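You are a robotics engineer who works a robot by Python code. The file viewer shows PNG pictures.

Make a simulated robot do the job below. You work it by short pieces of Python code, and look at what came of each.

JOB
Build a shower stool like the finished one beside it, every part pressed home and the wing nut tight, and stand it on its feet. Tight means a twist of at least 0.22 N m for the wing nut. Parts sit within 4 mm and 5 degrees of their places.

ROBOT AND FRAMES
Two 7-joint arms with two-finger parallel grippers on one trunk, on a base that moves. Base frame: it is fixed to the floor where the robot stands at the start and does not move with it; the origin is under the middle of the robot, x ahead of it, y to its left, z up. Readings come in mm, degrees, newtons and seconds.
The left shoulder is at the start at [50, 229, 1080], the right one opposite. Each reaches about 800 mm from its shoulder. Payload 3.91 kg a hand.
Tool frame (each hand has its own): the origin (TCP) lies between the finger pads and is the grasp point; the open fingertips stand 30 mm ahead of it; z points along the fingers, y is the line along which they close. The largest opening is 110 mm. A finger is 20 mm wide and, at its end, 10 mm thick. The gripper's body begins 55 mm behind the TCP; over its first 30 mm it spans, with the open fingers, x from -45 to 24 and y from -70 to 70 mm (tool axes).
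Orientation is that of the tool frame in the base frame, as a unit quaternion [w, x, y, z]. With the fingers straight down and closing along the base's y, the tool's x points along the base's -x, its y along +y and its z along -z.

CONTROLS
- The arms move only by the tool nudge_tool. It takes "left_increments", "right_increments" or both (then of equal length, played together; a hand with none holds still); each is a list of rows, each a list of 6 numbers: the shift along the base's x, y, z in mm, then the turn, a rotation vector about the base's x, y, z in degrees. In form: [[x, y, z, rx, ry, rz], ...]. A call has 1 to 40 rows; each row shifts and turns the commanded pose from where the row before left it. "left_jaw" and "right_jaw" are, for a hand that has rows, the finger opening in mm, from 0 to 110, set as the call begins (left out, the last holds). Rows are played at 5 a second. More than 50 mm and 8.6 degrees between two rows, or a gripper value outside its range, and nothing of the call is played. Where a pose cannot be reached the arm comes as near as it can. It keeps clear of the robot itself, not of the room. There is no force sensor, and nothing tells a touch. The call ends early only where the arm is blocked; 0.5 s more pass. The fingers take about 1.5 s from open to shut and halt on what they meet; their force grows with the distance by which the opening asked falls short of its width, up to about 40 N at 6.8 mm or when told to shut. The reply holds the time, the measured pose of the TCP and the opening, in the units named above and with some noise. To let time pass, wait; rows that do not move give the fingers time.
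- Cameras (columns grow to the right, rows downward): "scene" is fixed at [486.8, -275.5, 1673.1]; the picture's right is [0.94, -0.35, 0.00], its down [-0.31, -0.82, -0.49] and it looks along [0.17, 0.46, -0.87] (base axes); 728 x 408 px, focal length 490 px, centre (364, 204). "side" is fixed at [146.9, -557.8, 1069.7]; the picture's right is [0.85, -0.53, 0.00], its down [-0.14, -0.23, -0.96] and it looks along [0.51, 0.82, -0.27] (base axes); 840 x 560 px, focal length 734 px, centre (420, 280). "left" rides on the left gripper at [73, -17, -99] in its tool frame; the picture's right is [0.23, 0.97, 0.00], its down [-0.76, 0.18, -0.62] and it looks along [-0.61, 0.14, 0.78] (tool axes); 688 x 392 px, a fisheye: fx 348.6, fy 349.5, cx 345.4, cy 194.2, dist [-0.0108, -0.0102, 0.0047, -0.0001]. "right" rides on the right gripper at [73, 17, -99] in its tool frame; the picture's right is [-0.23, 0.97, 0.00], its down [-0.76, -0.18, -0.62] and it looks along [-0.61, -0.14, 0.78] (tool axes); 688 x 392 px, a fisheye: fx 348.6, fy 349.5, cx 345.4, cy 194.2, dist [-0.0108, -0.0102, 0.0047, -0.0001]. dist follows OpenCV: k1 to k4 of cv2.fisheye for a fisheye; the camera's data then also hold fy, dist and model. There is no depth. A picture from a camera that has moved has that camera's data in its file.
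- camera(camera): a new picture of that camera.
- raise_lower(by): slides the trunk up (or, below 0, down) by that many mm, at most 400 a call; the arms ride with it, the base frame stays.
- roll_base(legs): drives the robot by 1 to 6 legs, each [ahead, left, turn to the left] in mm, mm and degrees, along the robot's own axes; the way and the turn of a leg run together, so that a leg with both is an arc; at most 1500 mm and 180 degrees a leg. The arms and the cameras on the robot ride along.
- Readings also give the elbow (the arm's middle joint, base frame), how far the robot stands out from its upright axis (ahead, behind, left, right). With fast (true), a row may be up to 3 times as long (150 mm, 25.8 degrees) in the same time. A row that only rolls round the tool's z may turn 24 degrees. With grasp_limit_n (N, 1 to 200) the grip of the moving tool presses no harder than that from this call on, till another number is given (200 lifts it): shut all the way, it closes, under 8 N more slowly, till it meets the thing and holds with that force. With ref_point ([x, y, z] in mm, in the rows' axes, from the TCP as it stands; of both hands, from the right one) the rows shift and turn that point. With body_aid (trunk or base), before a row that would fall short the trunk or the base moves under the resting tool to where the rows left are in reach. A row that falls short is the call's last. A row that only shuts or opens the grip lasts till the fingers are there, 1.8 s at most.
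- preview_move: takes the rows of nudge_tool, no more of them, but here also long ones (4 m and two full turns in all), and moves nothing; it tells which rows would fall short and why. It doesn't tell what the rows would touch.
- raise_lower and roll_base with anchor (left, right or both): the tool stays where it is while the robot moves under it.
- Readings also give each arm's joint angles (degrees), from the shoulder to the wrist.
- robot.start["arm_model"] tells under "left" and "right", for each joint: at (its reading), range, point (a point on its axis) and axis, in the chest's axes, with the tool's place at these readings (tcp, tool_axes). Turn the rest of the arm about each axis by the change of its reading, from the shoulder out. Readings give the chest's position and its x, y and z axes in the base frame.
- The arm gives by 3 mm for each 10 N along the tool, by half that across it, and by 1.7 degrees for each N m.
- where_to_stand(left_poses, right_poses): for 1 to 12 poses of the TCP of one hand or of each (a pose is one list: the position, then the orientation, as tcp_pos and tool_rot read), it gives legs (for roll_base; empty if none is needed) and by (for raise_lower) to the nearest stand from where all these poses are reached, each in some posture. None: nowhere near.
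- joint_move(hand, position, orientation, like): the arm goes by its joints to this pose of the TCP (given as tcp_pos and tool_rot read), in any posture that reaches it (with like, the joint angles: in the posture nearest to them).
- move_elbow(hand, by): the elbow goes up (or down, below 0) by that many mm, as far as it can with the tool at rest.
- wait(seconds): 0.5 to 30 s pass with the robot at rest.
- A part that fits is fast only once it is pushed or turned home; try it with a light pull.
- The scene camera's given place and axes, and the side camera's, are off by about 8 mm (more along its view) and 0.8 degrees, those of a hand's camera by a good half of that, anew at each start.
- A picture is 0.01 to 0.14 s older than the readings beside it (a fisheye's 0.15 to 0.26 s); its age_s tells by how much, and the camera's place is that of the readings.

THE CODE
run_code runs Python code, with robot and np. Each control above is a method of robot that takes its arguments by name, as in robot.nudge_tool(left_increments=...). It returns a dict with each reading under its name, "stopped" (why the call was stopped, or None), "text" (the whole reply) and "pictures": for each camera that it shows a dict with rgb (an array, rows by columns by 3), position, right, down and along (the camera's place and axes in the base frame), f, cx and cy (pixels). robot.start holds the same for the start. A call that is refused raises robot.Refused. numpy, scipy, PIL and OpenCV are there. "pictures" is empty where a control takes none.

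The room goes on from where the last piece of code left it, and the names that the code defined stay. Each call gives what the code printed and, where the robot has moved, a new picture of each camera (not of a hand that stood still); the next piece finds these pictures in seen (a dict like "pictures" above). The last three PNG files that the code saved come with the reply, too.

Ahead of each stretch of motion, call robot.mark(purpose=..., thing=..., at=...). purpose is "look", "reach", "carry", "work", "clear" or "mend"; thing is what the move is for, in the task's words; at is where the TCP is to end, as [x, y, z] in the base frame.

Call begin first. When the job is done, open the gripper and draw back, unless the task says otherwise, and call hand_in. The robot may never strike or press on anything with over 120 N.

Request:
begin()

```text
The code runs in /workdir/runs/start0.
time_s: 0.0
left_tcp_pos: [486.1, 332.0, 1022.0]
left_tool_rot: [0.0, 0.0, 1.0, -0.001]
left_gripper_width: 110.1
left_joint angles: [88.7, 53.5, -63.7, 88.1, 88.3, -115.2, 34.1]
left_elbow: [250.4, 469.3, 1084.1]
right_tcp_pos: [410.3, -72.7, 978.4]
right_tool_rot: [0.0, 0.0, 1.0, 0.0]
right_gripper_width: 109.8
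right_joint angles: [101.2, 28.6, -86.8, 105.2, -78.3, 95.6, -102.5]
right_elbow: [328.1, -361.2, 1137.9]
trunk travel left (down, up): [-300.0, 203.0]
robot x, y, heading: [2.2, -1.6, -0.0]
stands out: [533.0, 295.0, 537.0, 416.0]
chest position: [1.2, 0.3, 1079.6]
chest axes: [[1.0, 0.0, 0.0], [0.0, 1.0, 0.0], [0.0, 0.0, 1.0]]
at 0 s; pictures: scene, right, left, side
```

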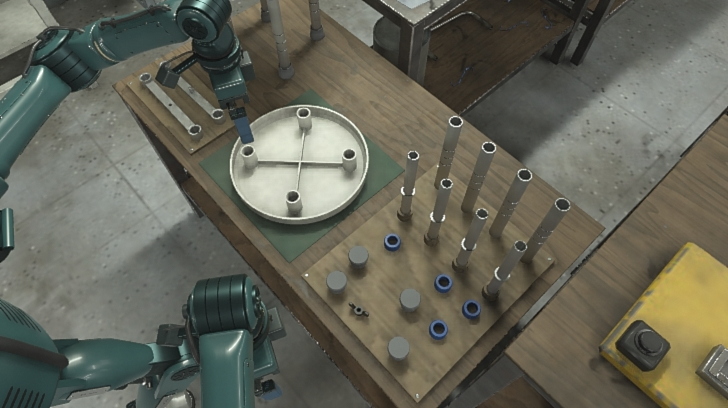

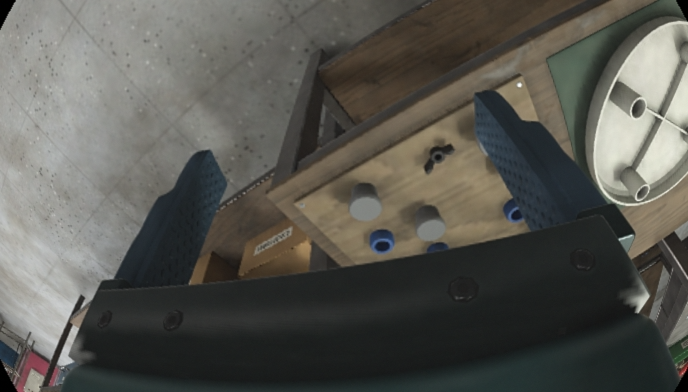

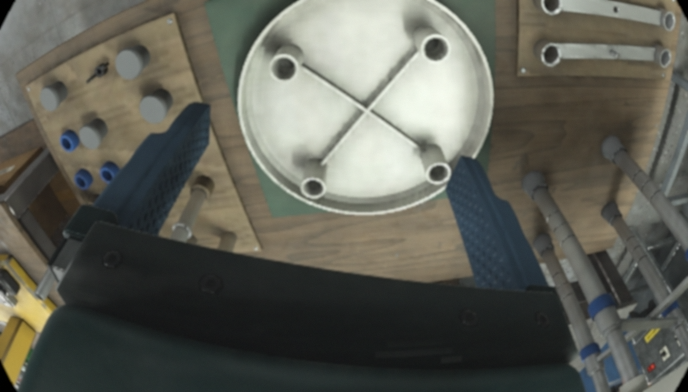

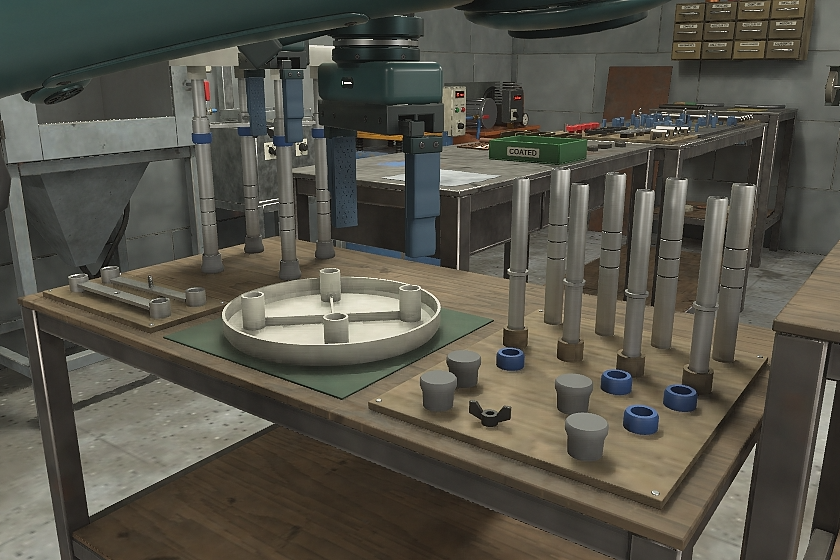

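```python
import cv2, json
from PIL import Image
print(robot.start.keys())
print(robot.start['text'])
print(json.dumps(robot.start['arm_model'],default=str)[:3000])
P=robot.start['pictures']
for k,v in P.items():
    print(k,{a:b for a,b in v.items() if a!='rgb'}, v['rgb'].shape)
def crop(pic,x0,y0,x1,y1,s,name):
    im=pic['rgb'] if isinstance(pic,dict) else pic
    c=im[y0:y1,x0:x1]
    c=cv2.resize(c,None,fx=s,fy=s,interpolation=cv2.INTER_CUBIC)
    Image.fromarray(c).save(name)
crop(P['side'],170,20,350,290,5,'a.png')
crop(P['side'],400,150,800,510,3,'b.png')
crop(P['side'],30,240,460,400,3,'c.png')
```

```text
dict_keys(['stopped', 'text', 'time_s', 'left_tcp_pos', 'left_tool_rot', 'left_gripper_width', 'left_joint angles', 'left_elbow', 'right_tcp_pos', 'right_tool_rot', 'right_gripper_width', 'right_joint angles', 'right_elbow', 'trunk travel left (down, up)', 'robot x, y, heading', 'stands out', 'chest position', 'chest axes', 'pictures', 'arm_model'])
time_s: 0.0
left_tcp_pos: [486.1, 332.0, 1022.0]
left_tool_rot: [0.0, 0.0, 1.0, -0.001]
left_gripper_width: 110.1
left_joint angles: [88.7, 53.5, -63.7, 88.1, 88.3, -115.2, 34.1]
left_elbow: [250.4, 469.3, 1084.1]
right_tcp_pos: [410.3, -72.7, 978.4]
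right_tool_rot: [0.0, 0.0, 1.0, 0.0]
right_gripper_width: 109.8
right_joint angles: [101.2, 28.6, -86.8, 105.2, -78.3, 95.6, -102.5]
right_elbow: [328.1, -361.2, 1137.9]
trunk travel left (down, up): [-300.0, 203.0]
robot x, y, heading: [2.2, -1.6, -0.0]
stands out: [533.0, 295.0, 537.0, 416.0]
chest position: [1.2, 0.3, 1079.6]
chest axes: [[1.0, 0.0, 0.0], [0.0, 1.0, 0.0], [0.0, 0.0, 1.0]]
{"left": {"at": [88.68, 53.5, -63.72, 88.14, 88.29, -115.17, 34.08], "range": [[-66.0, 170.0], [-23.0, 147.0], [-147.0, 147.0], [2.0, 144.0], [-164.0, 164.0], [-115.0, 115.0], [-172.0, 172.0]], "point": [[50.0, 164.6, 0.0], [50.0, 229.0, 0.0], [105.3, 303.8, -1.3], [249.0, 467.5, 4.3], [332.3, 435.3, 44.6], [485.3, 331.9, 131.4], [485.3, 331.8, 76.4]], "axis": [[0.0, -1.0, 0.0], [0.023, 0.0, 0.9997], [-0.5947, -0.8038, 0.0137], [0.3352, -0.2634, -0.9046], [-0.7497, 0.5069, -0.4255], [-0.5604, -0.8282, 0.0005], [0.0001, 0.0005, 1.0]], "slides": [false, false, false, false, false, false, false], "tcp": [485.3, 331.8, -58.6], "tool_axes": [[-1.0, 0.0, 0.0001], [0.0, 1.0, -0.0005], [-0.0001, -0.0005, -1.0]]}, "right": {"at": [101.2, 28.56, -86.84, 105.15, -78.26, 95.57, -102.54], "range": [[-66.0, 170.0], [-23.0, 147.0], [-147.0, 147.0], [2.0, 144.0], [-164.0, 164.0], [-115.0, 115.0], [-172.0, 172.0]], "point": [[50.0, -164.6, 0.0], [50.0, -229.0, 0.0], [130.1, -273.5, 15.9], [326.3, -359.6, 55.8], [366.1, -271.0, 69.2], [410.2, -72.8, 89.0], [410.2, -72.8, 34.0]], "axis": [[0.0, -1.0, 0.0], [0.1942, 0.0, -0.981], [0.8616, -0.478, 0.1705], [-0.2197, -0.0484, 0.9744], [0.2164, 0.9715, 0.097], [-0.9761, 0.2175, -0.0004], [0.0004, -0.0001, -1.0]], "slides": [false, false, false, false, false, false, false], "tcp": [410.3, -72.9, -101.0], "tool_axes": [[-1.0, 0.0004, -0.0004], [0.0004, 1.0,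 -0.0001], [0.0004, -0.0001, -1.0]]}}
scene {'position': array([ 486.8, -275.5, 1673.1]), 'right': array([ 0.9366, -0.3505,  0.    ]), 'down': array([-0.3058, -0.8171, -0.4887]), 'along': array([ 0.1713,  0.4577, -0.8725]), 'f': 489.9, 'cx': 364.0, 'cy': 204.0, 'age_s': 0.036} (408, 728, 3)
right {'position': array([ 336.9,  -55.9, 1077.7]), 'right': array([ 2.273e-01,  9.739e-01, -7.000e-04]), 'down': array([ 0.7622, -0.1775,  0.6225]), 'along': array([ 0.6061, -0.142 , -0.7826]), 'f': 348.6, 'cx': 345.4, 'cy': 194.2, 'fy': 349.5, 'dist': array([-0.0108, -0.0102,  0.0047, -0.0001]), 'model': 'fisheye', 'age_s': 0.167} (392, 688, 3)
left {'position': array([ 412.6,  314.7, 1120.1]), 'right': array([-2.266e-01,  9.740e-01,  5.000e-04]), 'down': array([0.7611, 0.1767, 0.6241]), 'along': array([ 0.6077,  0.1418, -0.7814]), 'f': 348.6, 'cx': 345.4, 'cy': 194.2, 'fy': 349.5, 'dist': array([-0.0108, -0.0102,  0.0047, -0.0001]), 'model': 'fisheye', 'age_s': 0.199} (392, 688, 3)
side {'position': array([ 146.9, -557.8, 1069.7]), 'right': array([ 0.8495, -0.5276,  0.    ]), 'down': array([-0.1441, -0.232 , -0.962 ]), 'along': array([ 0.5075,  0.8172, -0.2731]), 'f': 733.5, 'cx': 420.0, 'cy': 280.0, 'age_s': 0.052} (560, 840, 3)
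at 0 s; pictures: a.png, b.png, c.png
```

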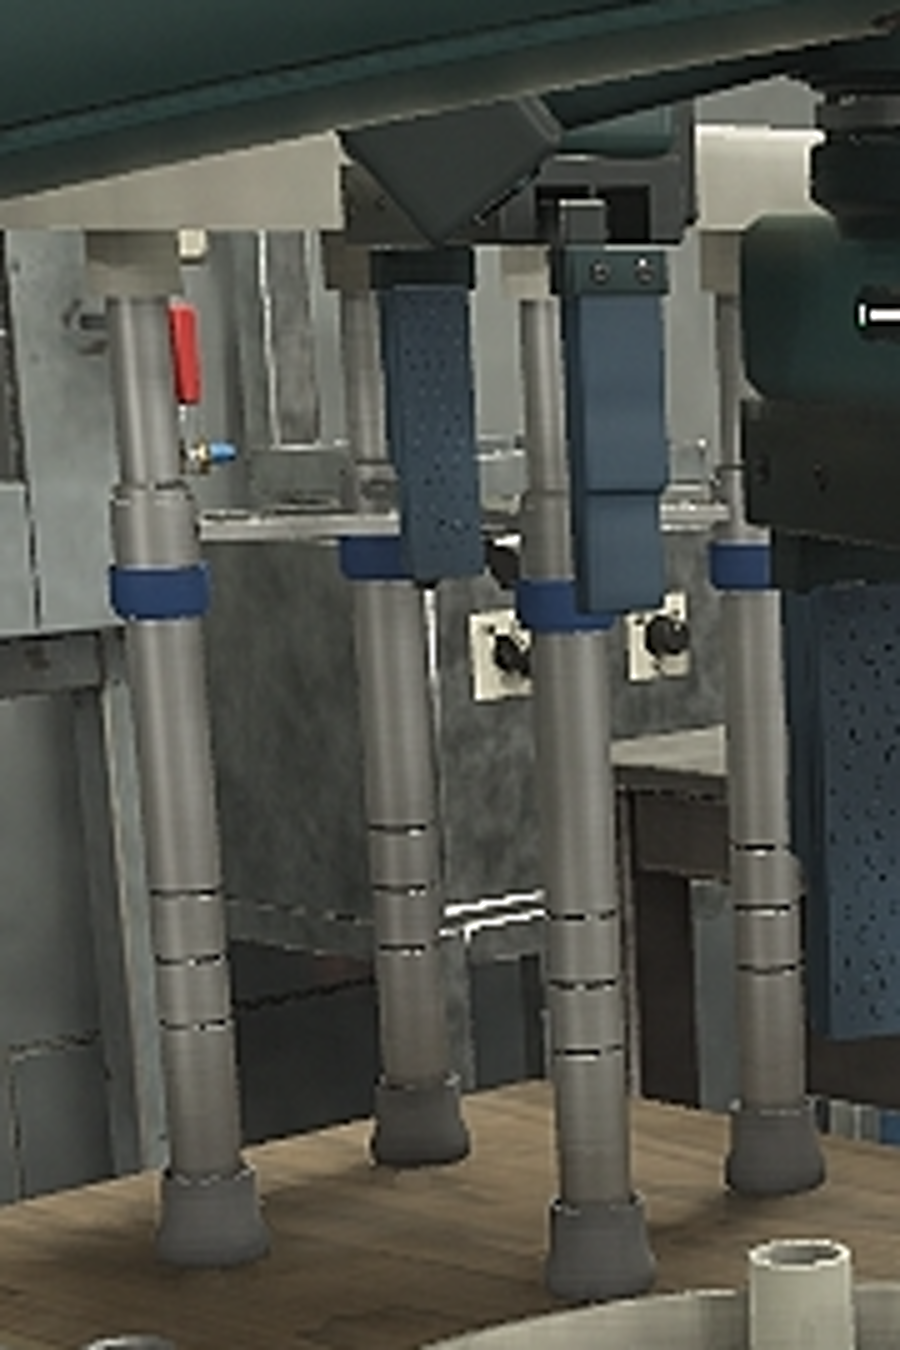

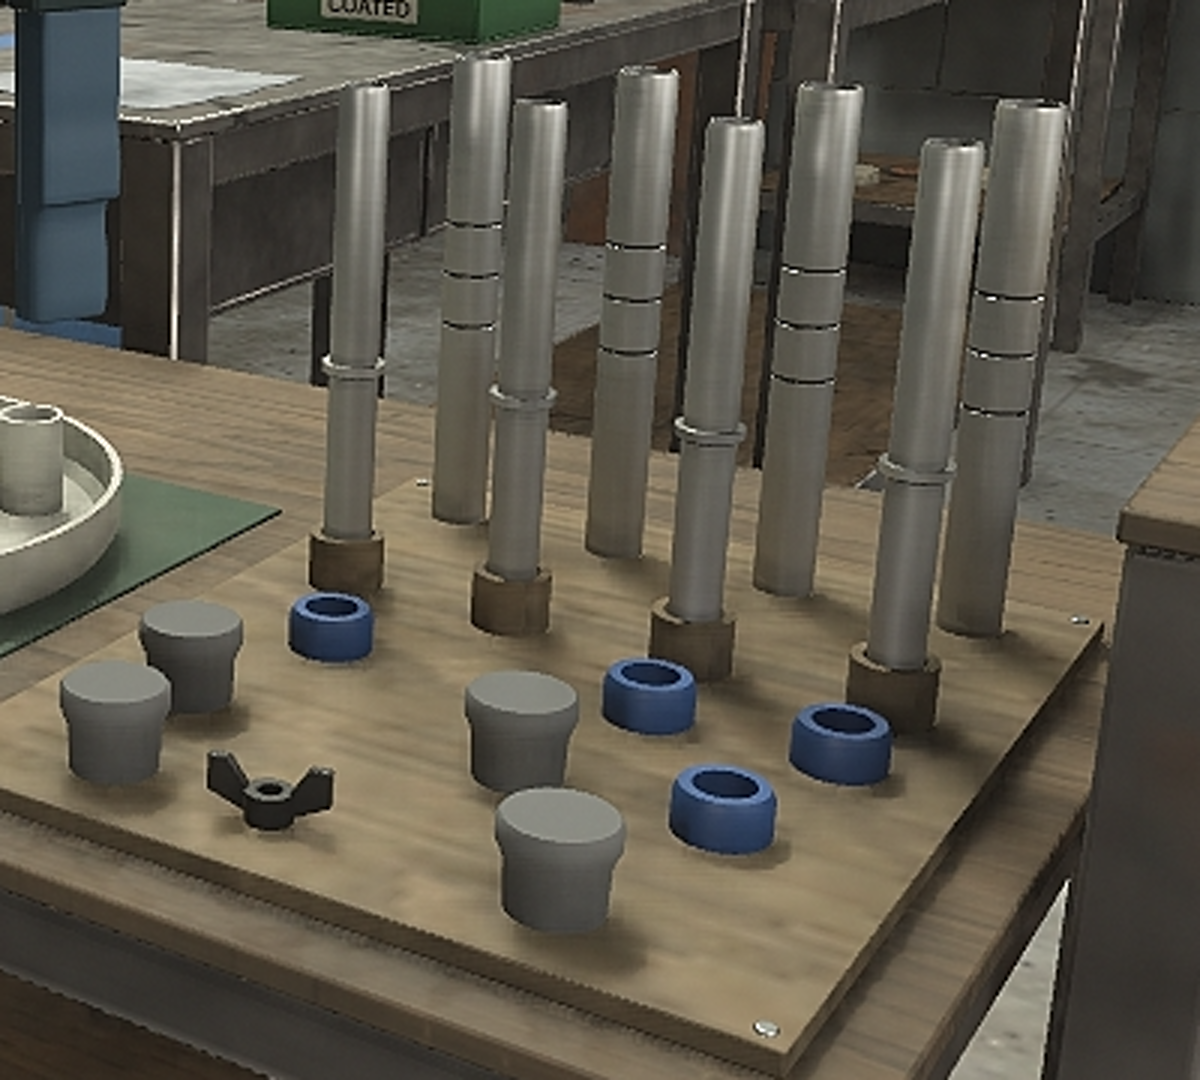

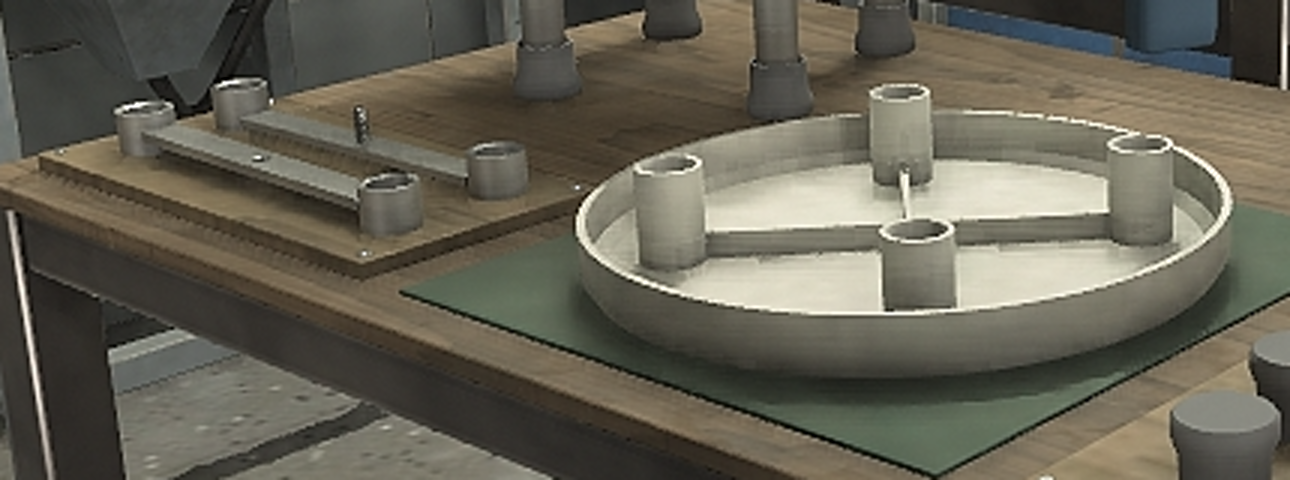

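```python
crop(P['scene'],290,100,610,408,4,'a.png')
crop(P['scene'],100,0,420,270,4,'b.png')
crop(P['left'],480,0,688,392,4,'c.png')
```

```text
at 0 s; pictures: a.png, b.png, c.png
```

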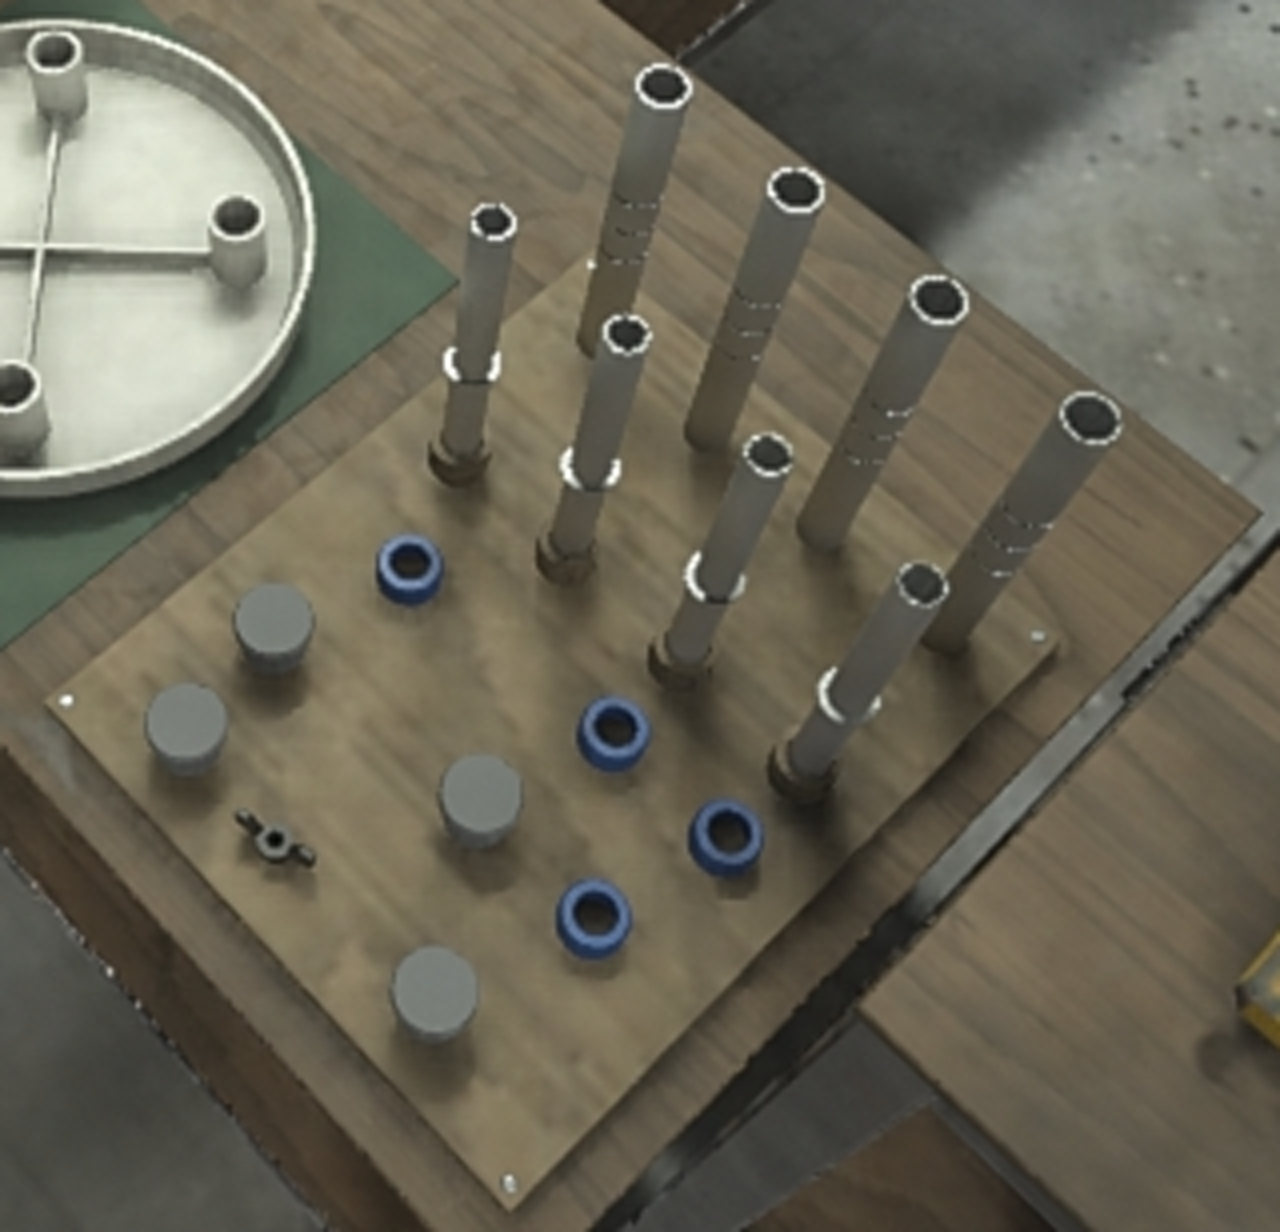

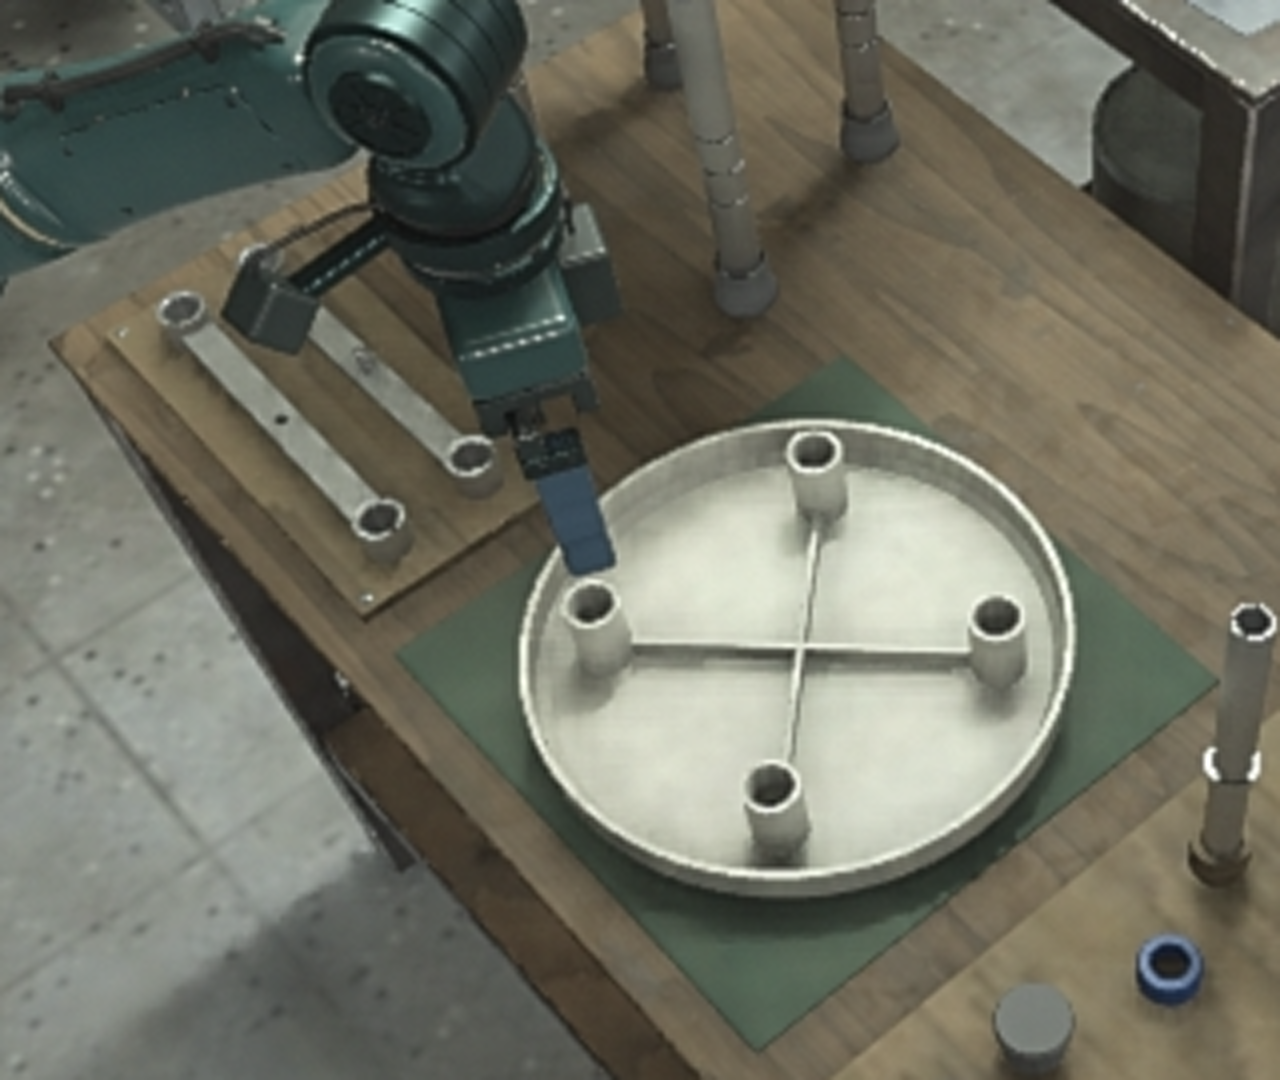

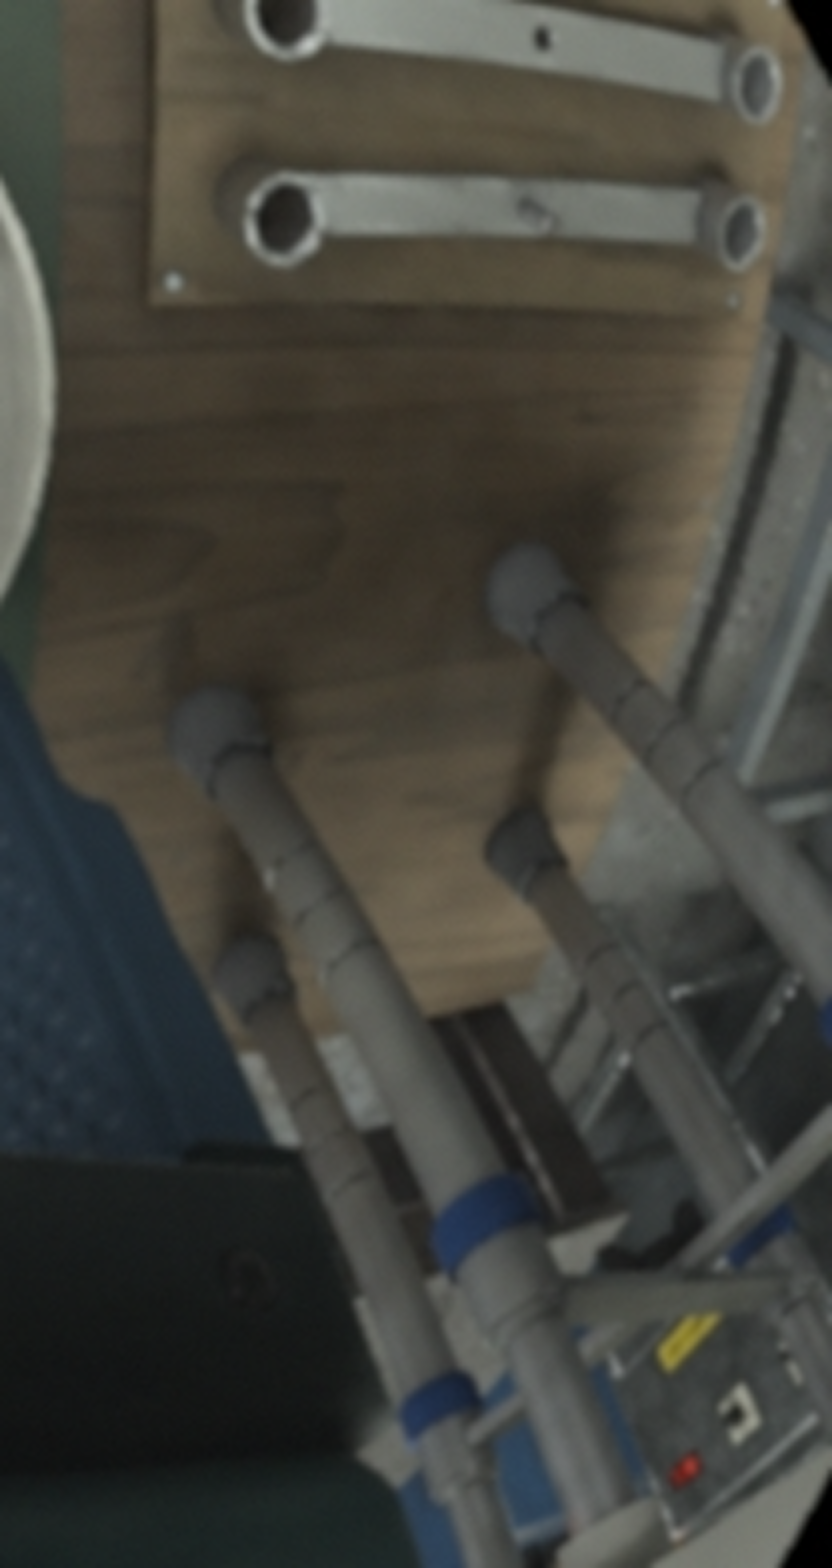

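```python
from scipy.spatial.transform import Rotation as Rot
from scipy.optimize import least_squares
np.set_printoptions(precision=2,suppress=True,linewidth=160)
def camR(p):
    R=np.array([p['right'],p['down'],p['along']]).T
    U,_,Vt=np.linalg.svd(R); return U@Vt
def mkcam(p):
    c=dict(R=camR(p),t=np.array(p['position'],float),f=p['f'],fy=p.get('fy',p['f']),cx=p['cx'],cy=p['cy'],dist=p.get('dist'),rgb=p['rgb'])
    return c
def proj(c,X):
    X=np.asarray(X,float); q=(X-c['t'])@c['R']
    if c['dist'] is None:
        return np.stack([c['cx']+c['f']*q[...,0]/q[...,2],c['cy']+c['fy']*q[...,1]/q[...,2]],-1)
    r=np.hypot(q[...,0],q[...,1]); th=np.arctan2(r,q[...,2]); k=c['dist']
    td=th*(1+k[0]*th**2+k[1]*th**4+k[2]*th**6+k[3]*th**8); s=td/np.maximum(r,1e-9)
    return np.stack([c['cx']+c['f']*s*q[...,0],c['cy']+c['fy']*s*q[...,1]],-1)
def ray(c,uv):
    uv=np.asarray(uv,float)
    x=(uv[...,0]-c['cx'])/c['f']; y=(uv[...,1]-c['cy'])/c['fy']
    if c['dist'] is None: d=np.stack([x,y,np.ones_like(x)],-1)
    else:
        td=np.hypot(x,y); th=td.copy(); k=c['dist']
        for _ in range(10): th=td/(1+k[0]*th**2+k[1]*th**4+k[2]*th**6+k[3]*th**8)
        s=np.sin(th)/np.maximum(td,1e-9); d=np.stack([x*s,y*s,np.cos(th)],-1)
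    d=d@c['R'].T
    return d/np.linalg.norm(d,axis=-1,keepdims=True)
def onz(c,uv,z):
    d=ray(c,uv); return c['t']+d*((z-c['t'][2])/d[...,2:3])
def tri(obs):
    A=np.zeros((3,3)); b=np.zeros(3)
    for c,uv in obs:
        d=ray(c,uv); M=np.eye(3)-np.outer(d,d); A+=M; b+=M@c['t']
    X=np.linalg.solve(A,b)
    return X,[proj(c,X)-uv for c,uv in obs]
C0={k:mkcam(v) for k,v in P.items()}
def un(d,x0,y0,s): return {k:np.array([x0+v[0]/s,y0+v[1]/s]) for k,v in d.items()}
O={}
O['scene']=un(dict(T1=(663,87),T2=(796,189),T3=(939,299),T4=(1090,417),L1=(493,221),L2=(627,334),L3=(768,454),L4=(923,584),C1=(409,563),C2=(614,728),C3=(727,833),C4=(594,913),F1=(274,622),F2=(186,723),F3=(482,795),F4=(435,992),N=(274,840),S1=(66,701),S2=(510,1184),S3=(1038,636),S4=(591,265)),290,100,4)
O['scene'].update(un(dict(KA=(592,602),KB=(815,452),KC=(996,616),KD=(771,784),H1=(380,518),H2=(181,311),HH=(281,419),B1=(471,457),Q1=(367,598),Q2=(123,333),M1=(397,655),M2=(760,1051),M3=(1218,681),M4=(840,355)),100,0,4))
O['side']=un(dict(T1=(483,57),T2=(648,71),T3=(831,87),T4=(1031,104),L1=(365,88),L2=(541,103),L3=(736,122),L4=(953,144),C1=(331,605),C2=(650,673),C3=(841,719),C4=(724,783),F1=(191,618),F2=(115,681),F3=(522,692),F4=(561,814),N=(269,789),S2=(766,1028),S3=(1080,620),S4=(422,483),M3=(281,511)),400,150,3)
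O['side'].update(un(dict(KA=(668,164),KB=(899,93),KC=(1140,144),KD=(918,230),H1=(389,182),H2=(143,107),HH=(260,158),B1=(497,149),B2=(239,85),Q1=(364,254),Q2=(60,152),Q3=(577,187),M1=(400,291),M2=(936,474),S1=(1046,479)),30,240,3))
for k in O['scene']:
    if k in O['side']:
        X,r=tri([(C0['scene'],O['scene'][k]),(C0['side'],O['side'][k])]); print(k,X,r[0],r[1])
crop(P['left'],0,0,300,280,4,'a.png')
crop(P['left'],220,0,520,240,4,'b.png')
crop(P['right'],280,0,688,280,3,'c.png')
```

```text
T1 [857.64 215.02 938.77] [0.77 0.3 ] [-1.12 -0.13]
T2 [888.79 140.67 938.37] [0.49 0.2 ] [-0.73 -0.06]
T3 [920.31  65.51 937.8 ] [0.23 0.1 ] [-0.36 -0.01]
T4 [950.76  -9.72 937.62] [-0.07 -0.03] [ 0.11 -0.  ]
L1 [752.33 173.21 937.21] [0.91 0.34] [-1.37 -0.2 ]
L2 [782.78  97.29 937.78] [0.45 0.19] [-0.71 -0.07]
L3 [813.25  22.24 937.44] [0.29 0.14] [-0.48 -0.03]
L4 [844.57 -53.17 936.78] [-0.35 -0.18] [0.6  0.01]
C1 [696.6  113.52 732.12] [0.21 0.09] [-0.39 -0.06]
C2 [758.78  -6.87 731.06] [-0.16 -0.08] [0.31 0.04]
C3 [787.29 -75.16 731.05] [-0.53 -0.29] [1.1  0.12]
C4 [709.73 -88.52 730.71] [-0.31 -0.17] [0.67 0.09]
F1 [615.93 100.63 747.66] [0.17 0.06] [-0.31 -0.06]
F2 [556.36  64.67 747.8 ] [0.32 0.11] [-0.61 -0.12]
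F3 [679.08 -19.71 746.25] [-0.29 -0.14] [0.58 0.08]
F4 [621.01 -99.38 747.13] [-0.37 -0.19] [0.81 0.12]
N [578.79   0.06 725.6 ] [0.22 0.09] [-0.45 -0.08]
S1 [505.   109.2  715.83] [0.61 0.18] [-1.15 -0.24]
S2 [ 624.27 -184.66  713.66] [-0.88 -0.53] [2.17 0.35]
S3 [995.93 -33.2  711.94] [-0.3  -0.16] [0.57 0.04]
S4 [873.76 261.22 713.64] [0.56 0.23] [-0.92 -0.14]
KA [470.39 421.79 764.02] [1.3 0.3] [-2.02 -0.54]
KB [620.03 482.24 763.56] [0.94 0.27] [-1.4  -0.35]
KC [680.73 333.64 762.92] [0.88 0.29] [-1.39 -0.29]
KD [530.94 272.76 762.68] [1.06 0.29] [-1.76 -0.41]
H1 [366.8  544.42 739.67] [1.48 0.28] [-2.27 -0.65]
H2 [280.97 749.59 743.08] [1.57 0.3 ] [-2.29 -0.71]
HH [323.43 648.76 732.45] [1.55 0.29] [-2.32 -0.69]
B1 [427.72 570.02 740.88] [1.49 0.33] [-2.24 -0.64]
Q1 [344.72 508.44 716.21] [1.38 0.25] [-2.19 -0.6 ]
Q2 [237.89 770.34 718.55] [1.71 0.3 ] [-2.54 -0.77]
M1 [351.9  467.93 708.29] [1.19 0.21] [-1.93 -0.51]
M2 [480.49 152.17 706.81] [0.44 0.12] [-0.81 -0.18]
M3 [799.09 282.69 705.73] [0.64 0.24] [-1.05 -0.18]
at 0 s; pictures: a.png, b.png, c.png
```

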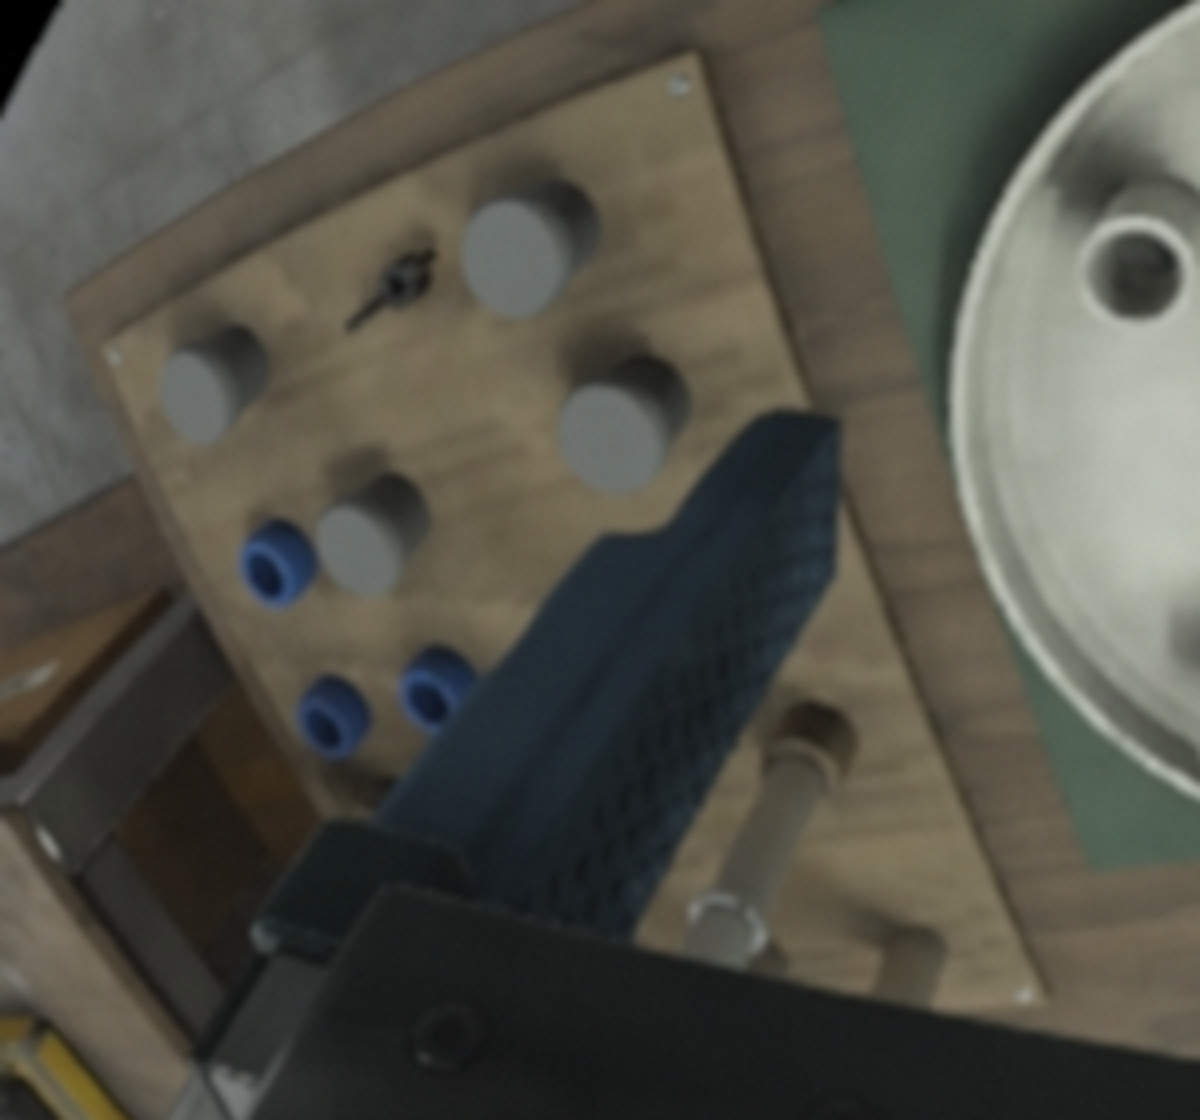

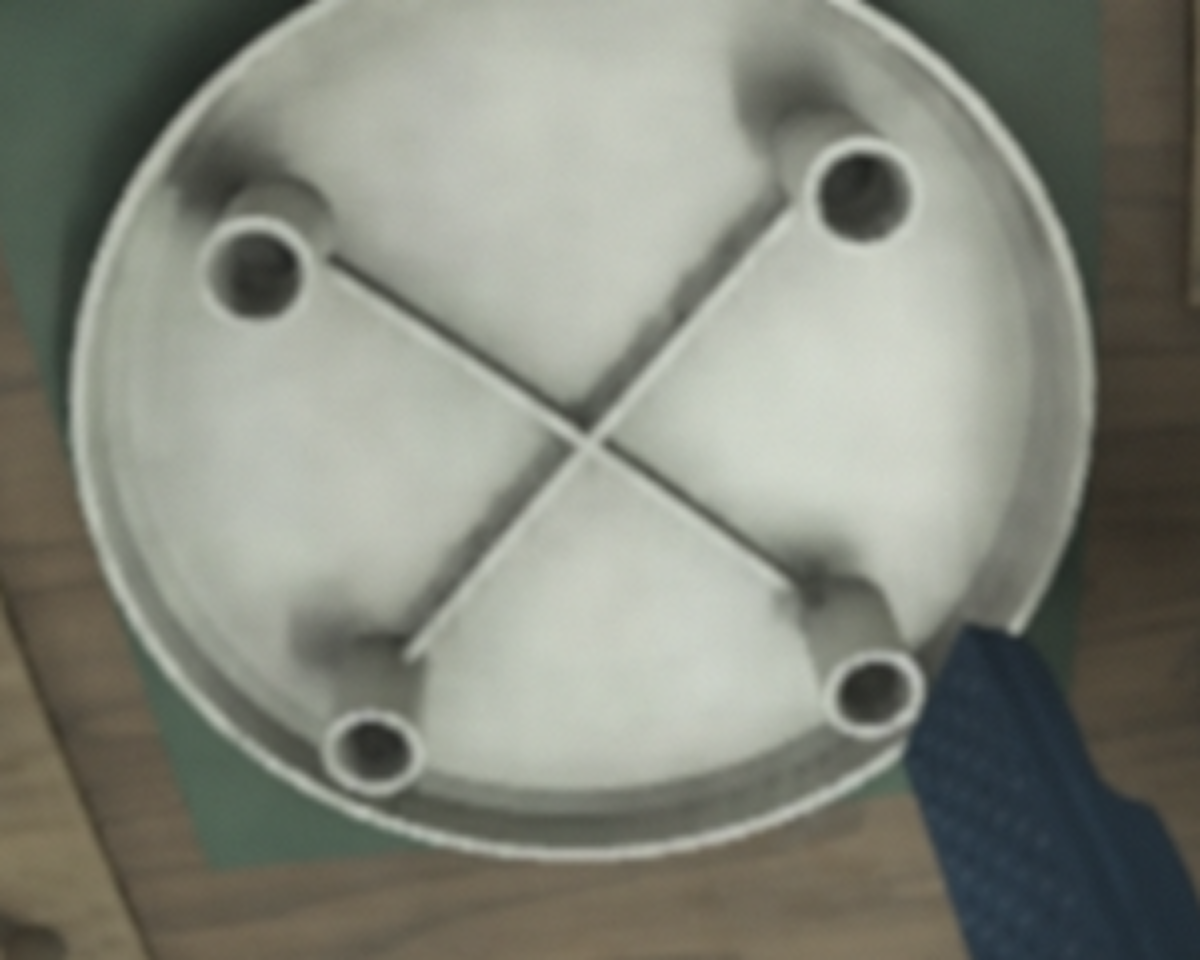

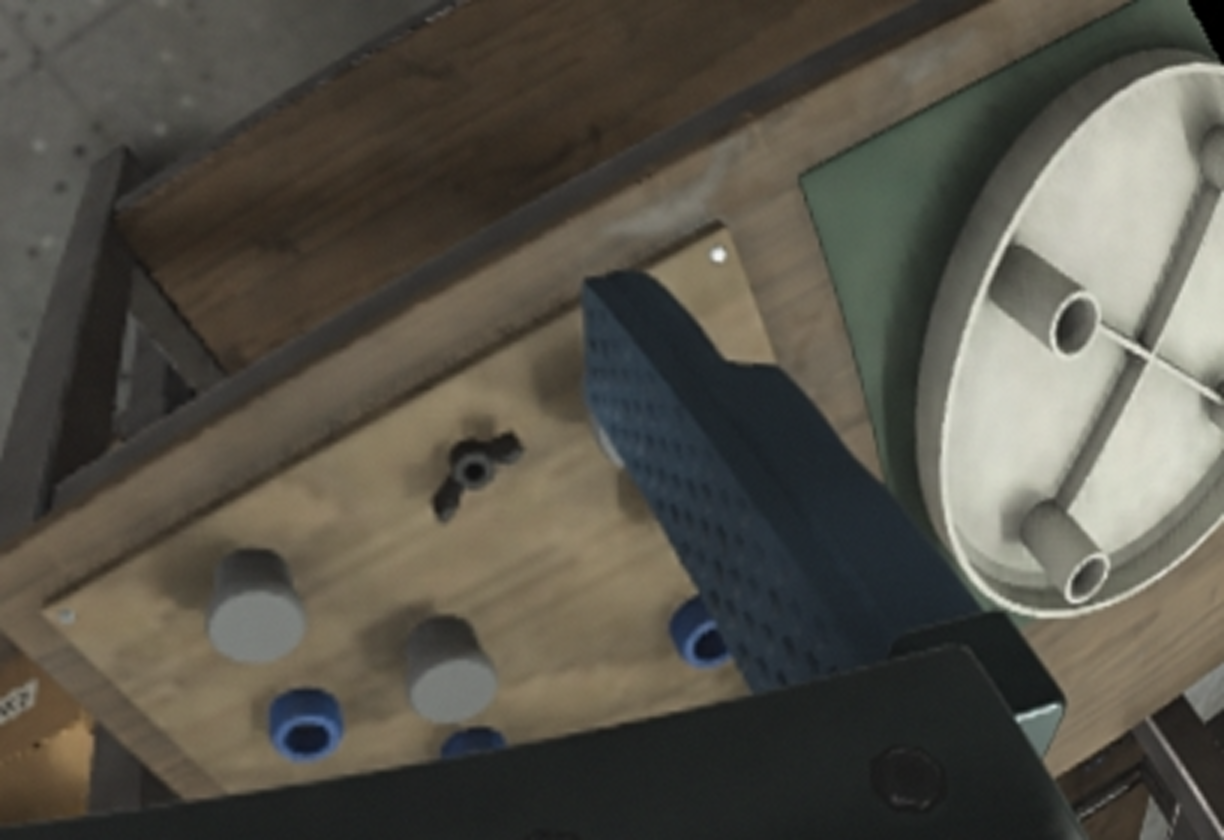

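```python
def snap(name,n=4):
    rs=[robot.camera(camera=name) for _ in range(n)]
    ps=[r['pictures'][name] for r in rs]
    p=dict(ps[0])
    p['rgb']=np.clip(np.mean([q['rgb'].astype(np.float32) for q in ps],0)+.5,0,255).astype(np.uint8)
    for k in ('position','right','down','along'): p[k]=np.mean([q[k] for q in ps],0)
    p['rs']=rs
    return p
r=robot.camera(camera='left'); print(r.keys()); print(r['text'])
A0={k:snap(k,6) for k in ('left','right','scene','side')}
for k in ('left','right'):
    for r in A0[k]['rs']:
        print(k,r['pictures'][k]['position'],r.get(k+'_tcp_pos'),r.get(k+'_tool_rot'),r.get('time_s'))
O['left']=un(dict(F1=(613,437),F2=(514,257),F3=(360,549),F4=(198,397),N=(404,287),S1=(680,86),S2=(113,357),S4=(1025,995),C4=(267,573),C3=(321,724),C2=(428,701),M2=(817,12),M3=(1093,871)),0,0,4)
O['left'].update(un(dict(KD=(257,272),KA=(862,192),KB=(874,692),KC=(373,753)),220,0,4))
O['left'].update(un(dict(B1=(285,219),B2=(743,234),H2=(757,85),H1=(287,12),HH=(543,39),Q3=(174,282),Q4=(734,301)),480,0,4))
O['right']=un(dict(F4=(257,626),F3=(452,685),N=(472,470),S1=(718,255),S2=(66,615),C4=(306,736),KD=(1075,324),KC=(1087,577),M2=(801,177)),280,0,3)
```

```text
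dict_keys(['stopped', 'text', 'taken', 'pictures'])
taken
left [ 412.6  314.7 1120.1] None None None
left [ 412.6  314.7 1120.1] None None None
left [ 412.6  314.7 1120.1] None None None
left [ 412.6  314.7 1120.1] None None None
left [ 412.6  314.7 1120.1] None None None
left [ 412.6  314.7 1120.1] None None None
right [ 336.9  -55.9 1077.7] None None None
right [ 336.9  -55.9 1077.7] None None None
right [ 336.9  -55.9 1077.7] None None None
right [ 336.9  -55.9 1077.7] None None None
right [ 336.9  -55.9 1077.7] None None None
right [ 336.9  -55.9 1077.7] None None None
at 0 s; pictures: none, as the robot has not moved
```

```python
CN=['scene','side','left','right']
D={k:np.zeros(6) for k in CN}
def corr(c,d):
    c=dict(c); c['t']=c['t']+c['R']@d[:3]; c['R']=c['R']@Rot.from_rotvec(np.radians(d[3:])).as_matrix(); return c
def cam(p,name): return corr(mkcam(p),D[name])
views=[dict(name=k,c=C0[k],obs=O[k]) for k in CN]
groups=[['T1','T2','T3','T4'],['L1','L2','L3','L4'],['C1','C2','C3','C4'],['F1','F2','F3','F4'],['S1','S2','S3','S4','Q1','Q2','Q3','Q4'],['KA','KB','KC','KD'],['M1','M2','M3','M4'],['H1','H2','B1','B2']]
PT={}
def BA(extra=None,verbose=True,sig=0.35):
    cnt={}
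    for v in views:
        for k in v['obs']: cnt.setdefault(k,[]).append((corr(v['c'],D[v['name']]),v['obs'][k]))
    names=[k for k in cnt if len(cnt[k])>=2]
    X0=np.array([tri(cnt[k])[0] for k in names]); ix={k:i for i,k in enumerate(names)}
    pri={'scene':[4.5,4.5,8,.5,.5,.5],'side':[4.5,4.5,8,.5,.5,.5],'left':[2.5,2.5,4,.3,.3,.3],'right':[2.5,2.5,4,.3,.3,.3]}
    def res(x):
        d={k:x[6*i:6*i+6] for i,k in enumerate(CN)}; X=x[24:].reshape(-1,3); r=[]
        for v in views:
            ks=[k for k in v['obs'] if k in ix]
            if not ks: continue
            c=corr(v['c'],d[v['name']])
            r.append(((proj(c,X[[ix[k] for k in ks]])-np.array([v['obs'][k] for k in ks]))/v.get('sig',sig)).ravel())
        for k in CN: r.append(d[k]/pri[k])
        for g in groups:
            z=np.array([X[ix[k],2] for k in g if k in ix])
            if len(z)>1: r.append((z-z.mean())/0.2)
        if extra: r.append(extra(d,{k:X[ix[k]] for k in names}))
        return np.concatenate(r)
    s=least_squares(res,np.r_[np.concatenate([D[k] for k in CN]),X0.ravel()],loss='soft_l1',f_scale=2)
    cov=np.linalg.inv(s.jac.T@s.jac); sd=np.sqrt(np.diag(cov))
    for i,k in enumerate(CN):
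        D[k]=s.x[6*i:6*i+6]
        if verbose: print(k,D[k],sd[6*i:6*i+6])
    for k in names:
        PT[k]=s.x[24:].reshape(-1,3)[ix[k]]
        if verbose: print(k,PT[k],sd[24:].reshape(-1,3)[ix[k]])
    print('rms',np.sqrt(np.mean(s.fun**2)))
BA()
```

```text
scene [ 4.13  1.09  4.28  0.13 -0.11  0.49] [2.89 3.09 4.66 0.16 0.13 0.16]
side [-0.56 -4.28 -5.9  -0.12 -0.01  0.  ] [2.77 2.88 4.51 0.06 0.17 0.07]
left [ 0.4  -0.7  -5.41  0.61 -0.25 -0.27] [2.23 1.94 3.03 0.14 0.13 0.14]
right [ 0.74 -0.5   5.62 -0.32 -0.09  0.06] [1.99 1.91 2.9  0.21 0.18 0.15]
T1 [857.17 211.97 941.74] [4.02 2.5  2.9 ]
T2 [887.41 137.26 941.73] [4.14 2.42 2.9 ]
T3 [917.82  61.77 941.68] [4.27 2.45 2.89]
T4 [947.37 -13.43 941.68] [4.42 2.57 2.89]
L1 [752.37 170.84 940.74] [3.46 2.25 2.88]
L2 [782.56  95.29 940.86] [3.56 2.2  2.88]
L3 [812.35  19.92 940.85] [3.68 2.27 2.88]
L4 [842.46 -55.59 940.76] [3.83 2.45 2.88]
C1 [697.67 114.18 733.4 ] [3.19 2.16 3.64]
C2 [758.64  -7.5  733.37] [3.41 2.24 3.64]
C3 [786.12 -76.18 733.45] [3.54 2.44 3.64]
C4 [709.46 -89.02 733.29] [3.16 2.34 3.64]
F1 [618.06 104.02 747.4 ] [2.83 1.99 3.56]
F2 [558.31  67.82 747.46] [2.6  1.91 3.56]
F3 [679.65 -18.65 747.33] [3.04 2.12 3.56]
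F4 [622.88 -97.16 747.42] [2.79 2.24 3.56]
N [580.88   2.08 725.64] [2.66 1.99 3.68]
S1 [507.03 112.35 715.6 ] [2.48 1.87 3.71]
S2 [ 624.47 -183.99  715.51] [2.82 2.6  3.71]
S3 [992.9  -36.05 715.52] [4.75 2.77 3.71]
S4 [874.29 259.75 715.55] [4.21 2.62 3.71]
KA [471.59 424.25 764.29] [2.75 2.85 3.5 ]
KB [621.98 484.31 764.25] [3.27 3.23 3.5 ]
KC [682.53 333.74 764.33] [3.3  2.57 3.5 ]
KD [531.83 273.63 764.17] [2.67 2.22 3.5 ]
H1 [368.84 551.59 738.88] [2.87 3.57 3.66]
H2 [283.2  765.26 738.97] [3.34 4.95 3.66]
HH [325.62 659.13 730.05] [3.09 4.27 3.74]
B1 [430.34 578.47 738.96] [2.97 3.73 3.66]
Q1 [346.28 514.82 715.48] [2.82 3.55 3.71]
Q2 [239.24 783.13 715.53] [3.43 5.18 3.71]
M1 [353.33 474.43 707.26] [2.76 3.32 3.76]
M2 [481.39 154.77 707.35] [2.46 1.93 3.76]
M3 [800.47 282.46 707.29] [3.84 2.56 3.76]
B2 [338.22 791.06 738.94] [3.37 5.13 3.66]
Q3 [467.62 563.76 715.55] [3.   3.66 3.71]
rms 0.7224612866608395
at 0 s; pictures: none, as the robot has not moved
```

```python
def rect(c,X0,u,v,ur,vr,s=8,grid=5,lab=10,gain=1.0):
    # rectify plane X0+a*u+b*v ; picture right = u, picture up = v
    a=np.arange(ur[0],ur[1],1/s)+.5/s; b=np.arange(vr[1],vr[0],-1/s)-.5/s
    A,B=np.meshgrid(a,b); X=np.asarray(X0,float)+A[...,None]*np.asarray(u,float)+B[...,None]*np.asarray(v,float)
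    uv=(proj(c,X)-.5).astype(np.float32)
    im=cv2.remap(c['rgb'],uv[...,0],uv[...,1],cv2.INTER_CUBIC)
    im=np.clip(im.astype(float)*gain,0,255).astype(np.uint8)
    if grid:
        for g in np.arange(np.ceil(ur[0]/grid)*grid,ur[1],grid):
            x=int(round((g-ur[0])*s)); L=10 if g%lab==0 else 5
            cv2.line(im,(x,0),(x,L),(255,255,0),1); cv2.line(im,(x,im.shape[0]-L),(x,im.shape[0]),(255,255,0),1)
            if g%lab==0: cv2.putText(im,'%d'%g,(x-10,22),0,.38,(255,255,0),1)
        for g in np.arange(np.ceil(vr[0]/grid)*grid,vr[1],grid):
            y=int(round((vr[1]-g)*s)); L=10 if g%lab==0 else 5
            cv2.line(im,(0,y),(L,y),(255,255,0),1); cv2.line(im,(im.shape[1]-L,y),(im.shape[1],y),(255,255,0),1)
            if g%lab==0: cv2.putText(im,'%d'%g,(12,y+4),0,.38,(255,255,0),1)
    return im
def vrect(c,xy,ur,vr,s=8,**k):
    d=np.array([xy[0]-c['t'][0],xy[1]-c['t'][1],0.]); d/=np.linalg.norm(d)
    return rect(c,[xy[0],xy[1],0],[d[1],-d[0],0],[0,0,1],ur,vr,s,**k)
def save(name,*ims,vert=False):
    if vert:
        w=max(i.shape[1] for i in ims); im=np.vstack([np.pad(i,((0,4),(0,w-i.shape[1]),(0,0))) for i in ims])
    else:
        h=max(i.shape[0] for i in ims); im=np.hstack([np.pad(i,((0,h-i.shape[0]),(0,4),(0,0))) for i in ims])
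    Image.fromarray(im).save(name)
cs=cam(A0['side'],'side'); cc=cam(A0['scene'],'scene'); cl=cam(A0['left'],'left'); cr=cam(A0['right'],'right')
save('a.png',*[vrect(cs,PT[k],(-30,30),(700,955),5) for k in ('L1','L3','L4','T3')])
save('b.png',*[vrect(cs,PT[k],(-30,30),(700,770),7) for k in ('F4','C4','N')])
# finished stool
Om={'side':un(dict(G1=(212,1250),G2=(420,1150),G3=(600,1283),G4=(776,1177)),170,20,5)}
G={k:onz(cs,v,705.) for k,v in Om['side'].items()}; print(G)
save('c.png',*[vrect(cs,G[k],(-40,40),(695,1120),3.4) for k in ('G1','G2','G3','G4')])
```

```text
{'G1': array([523.89, 809.5 , 705.  ]), 'G2': array([648.07, 924.93, 705.  ]), 'G3': array([633.  , 686.36, 705.  ]), 'G4': array([757.55, 800.82, 705.  ])}
at 0 s; pictures: a.png, b.png, c.png
```

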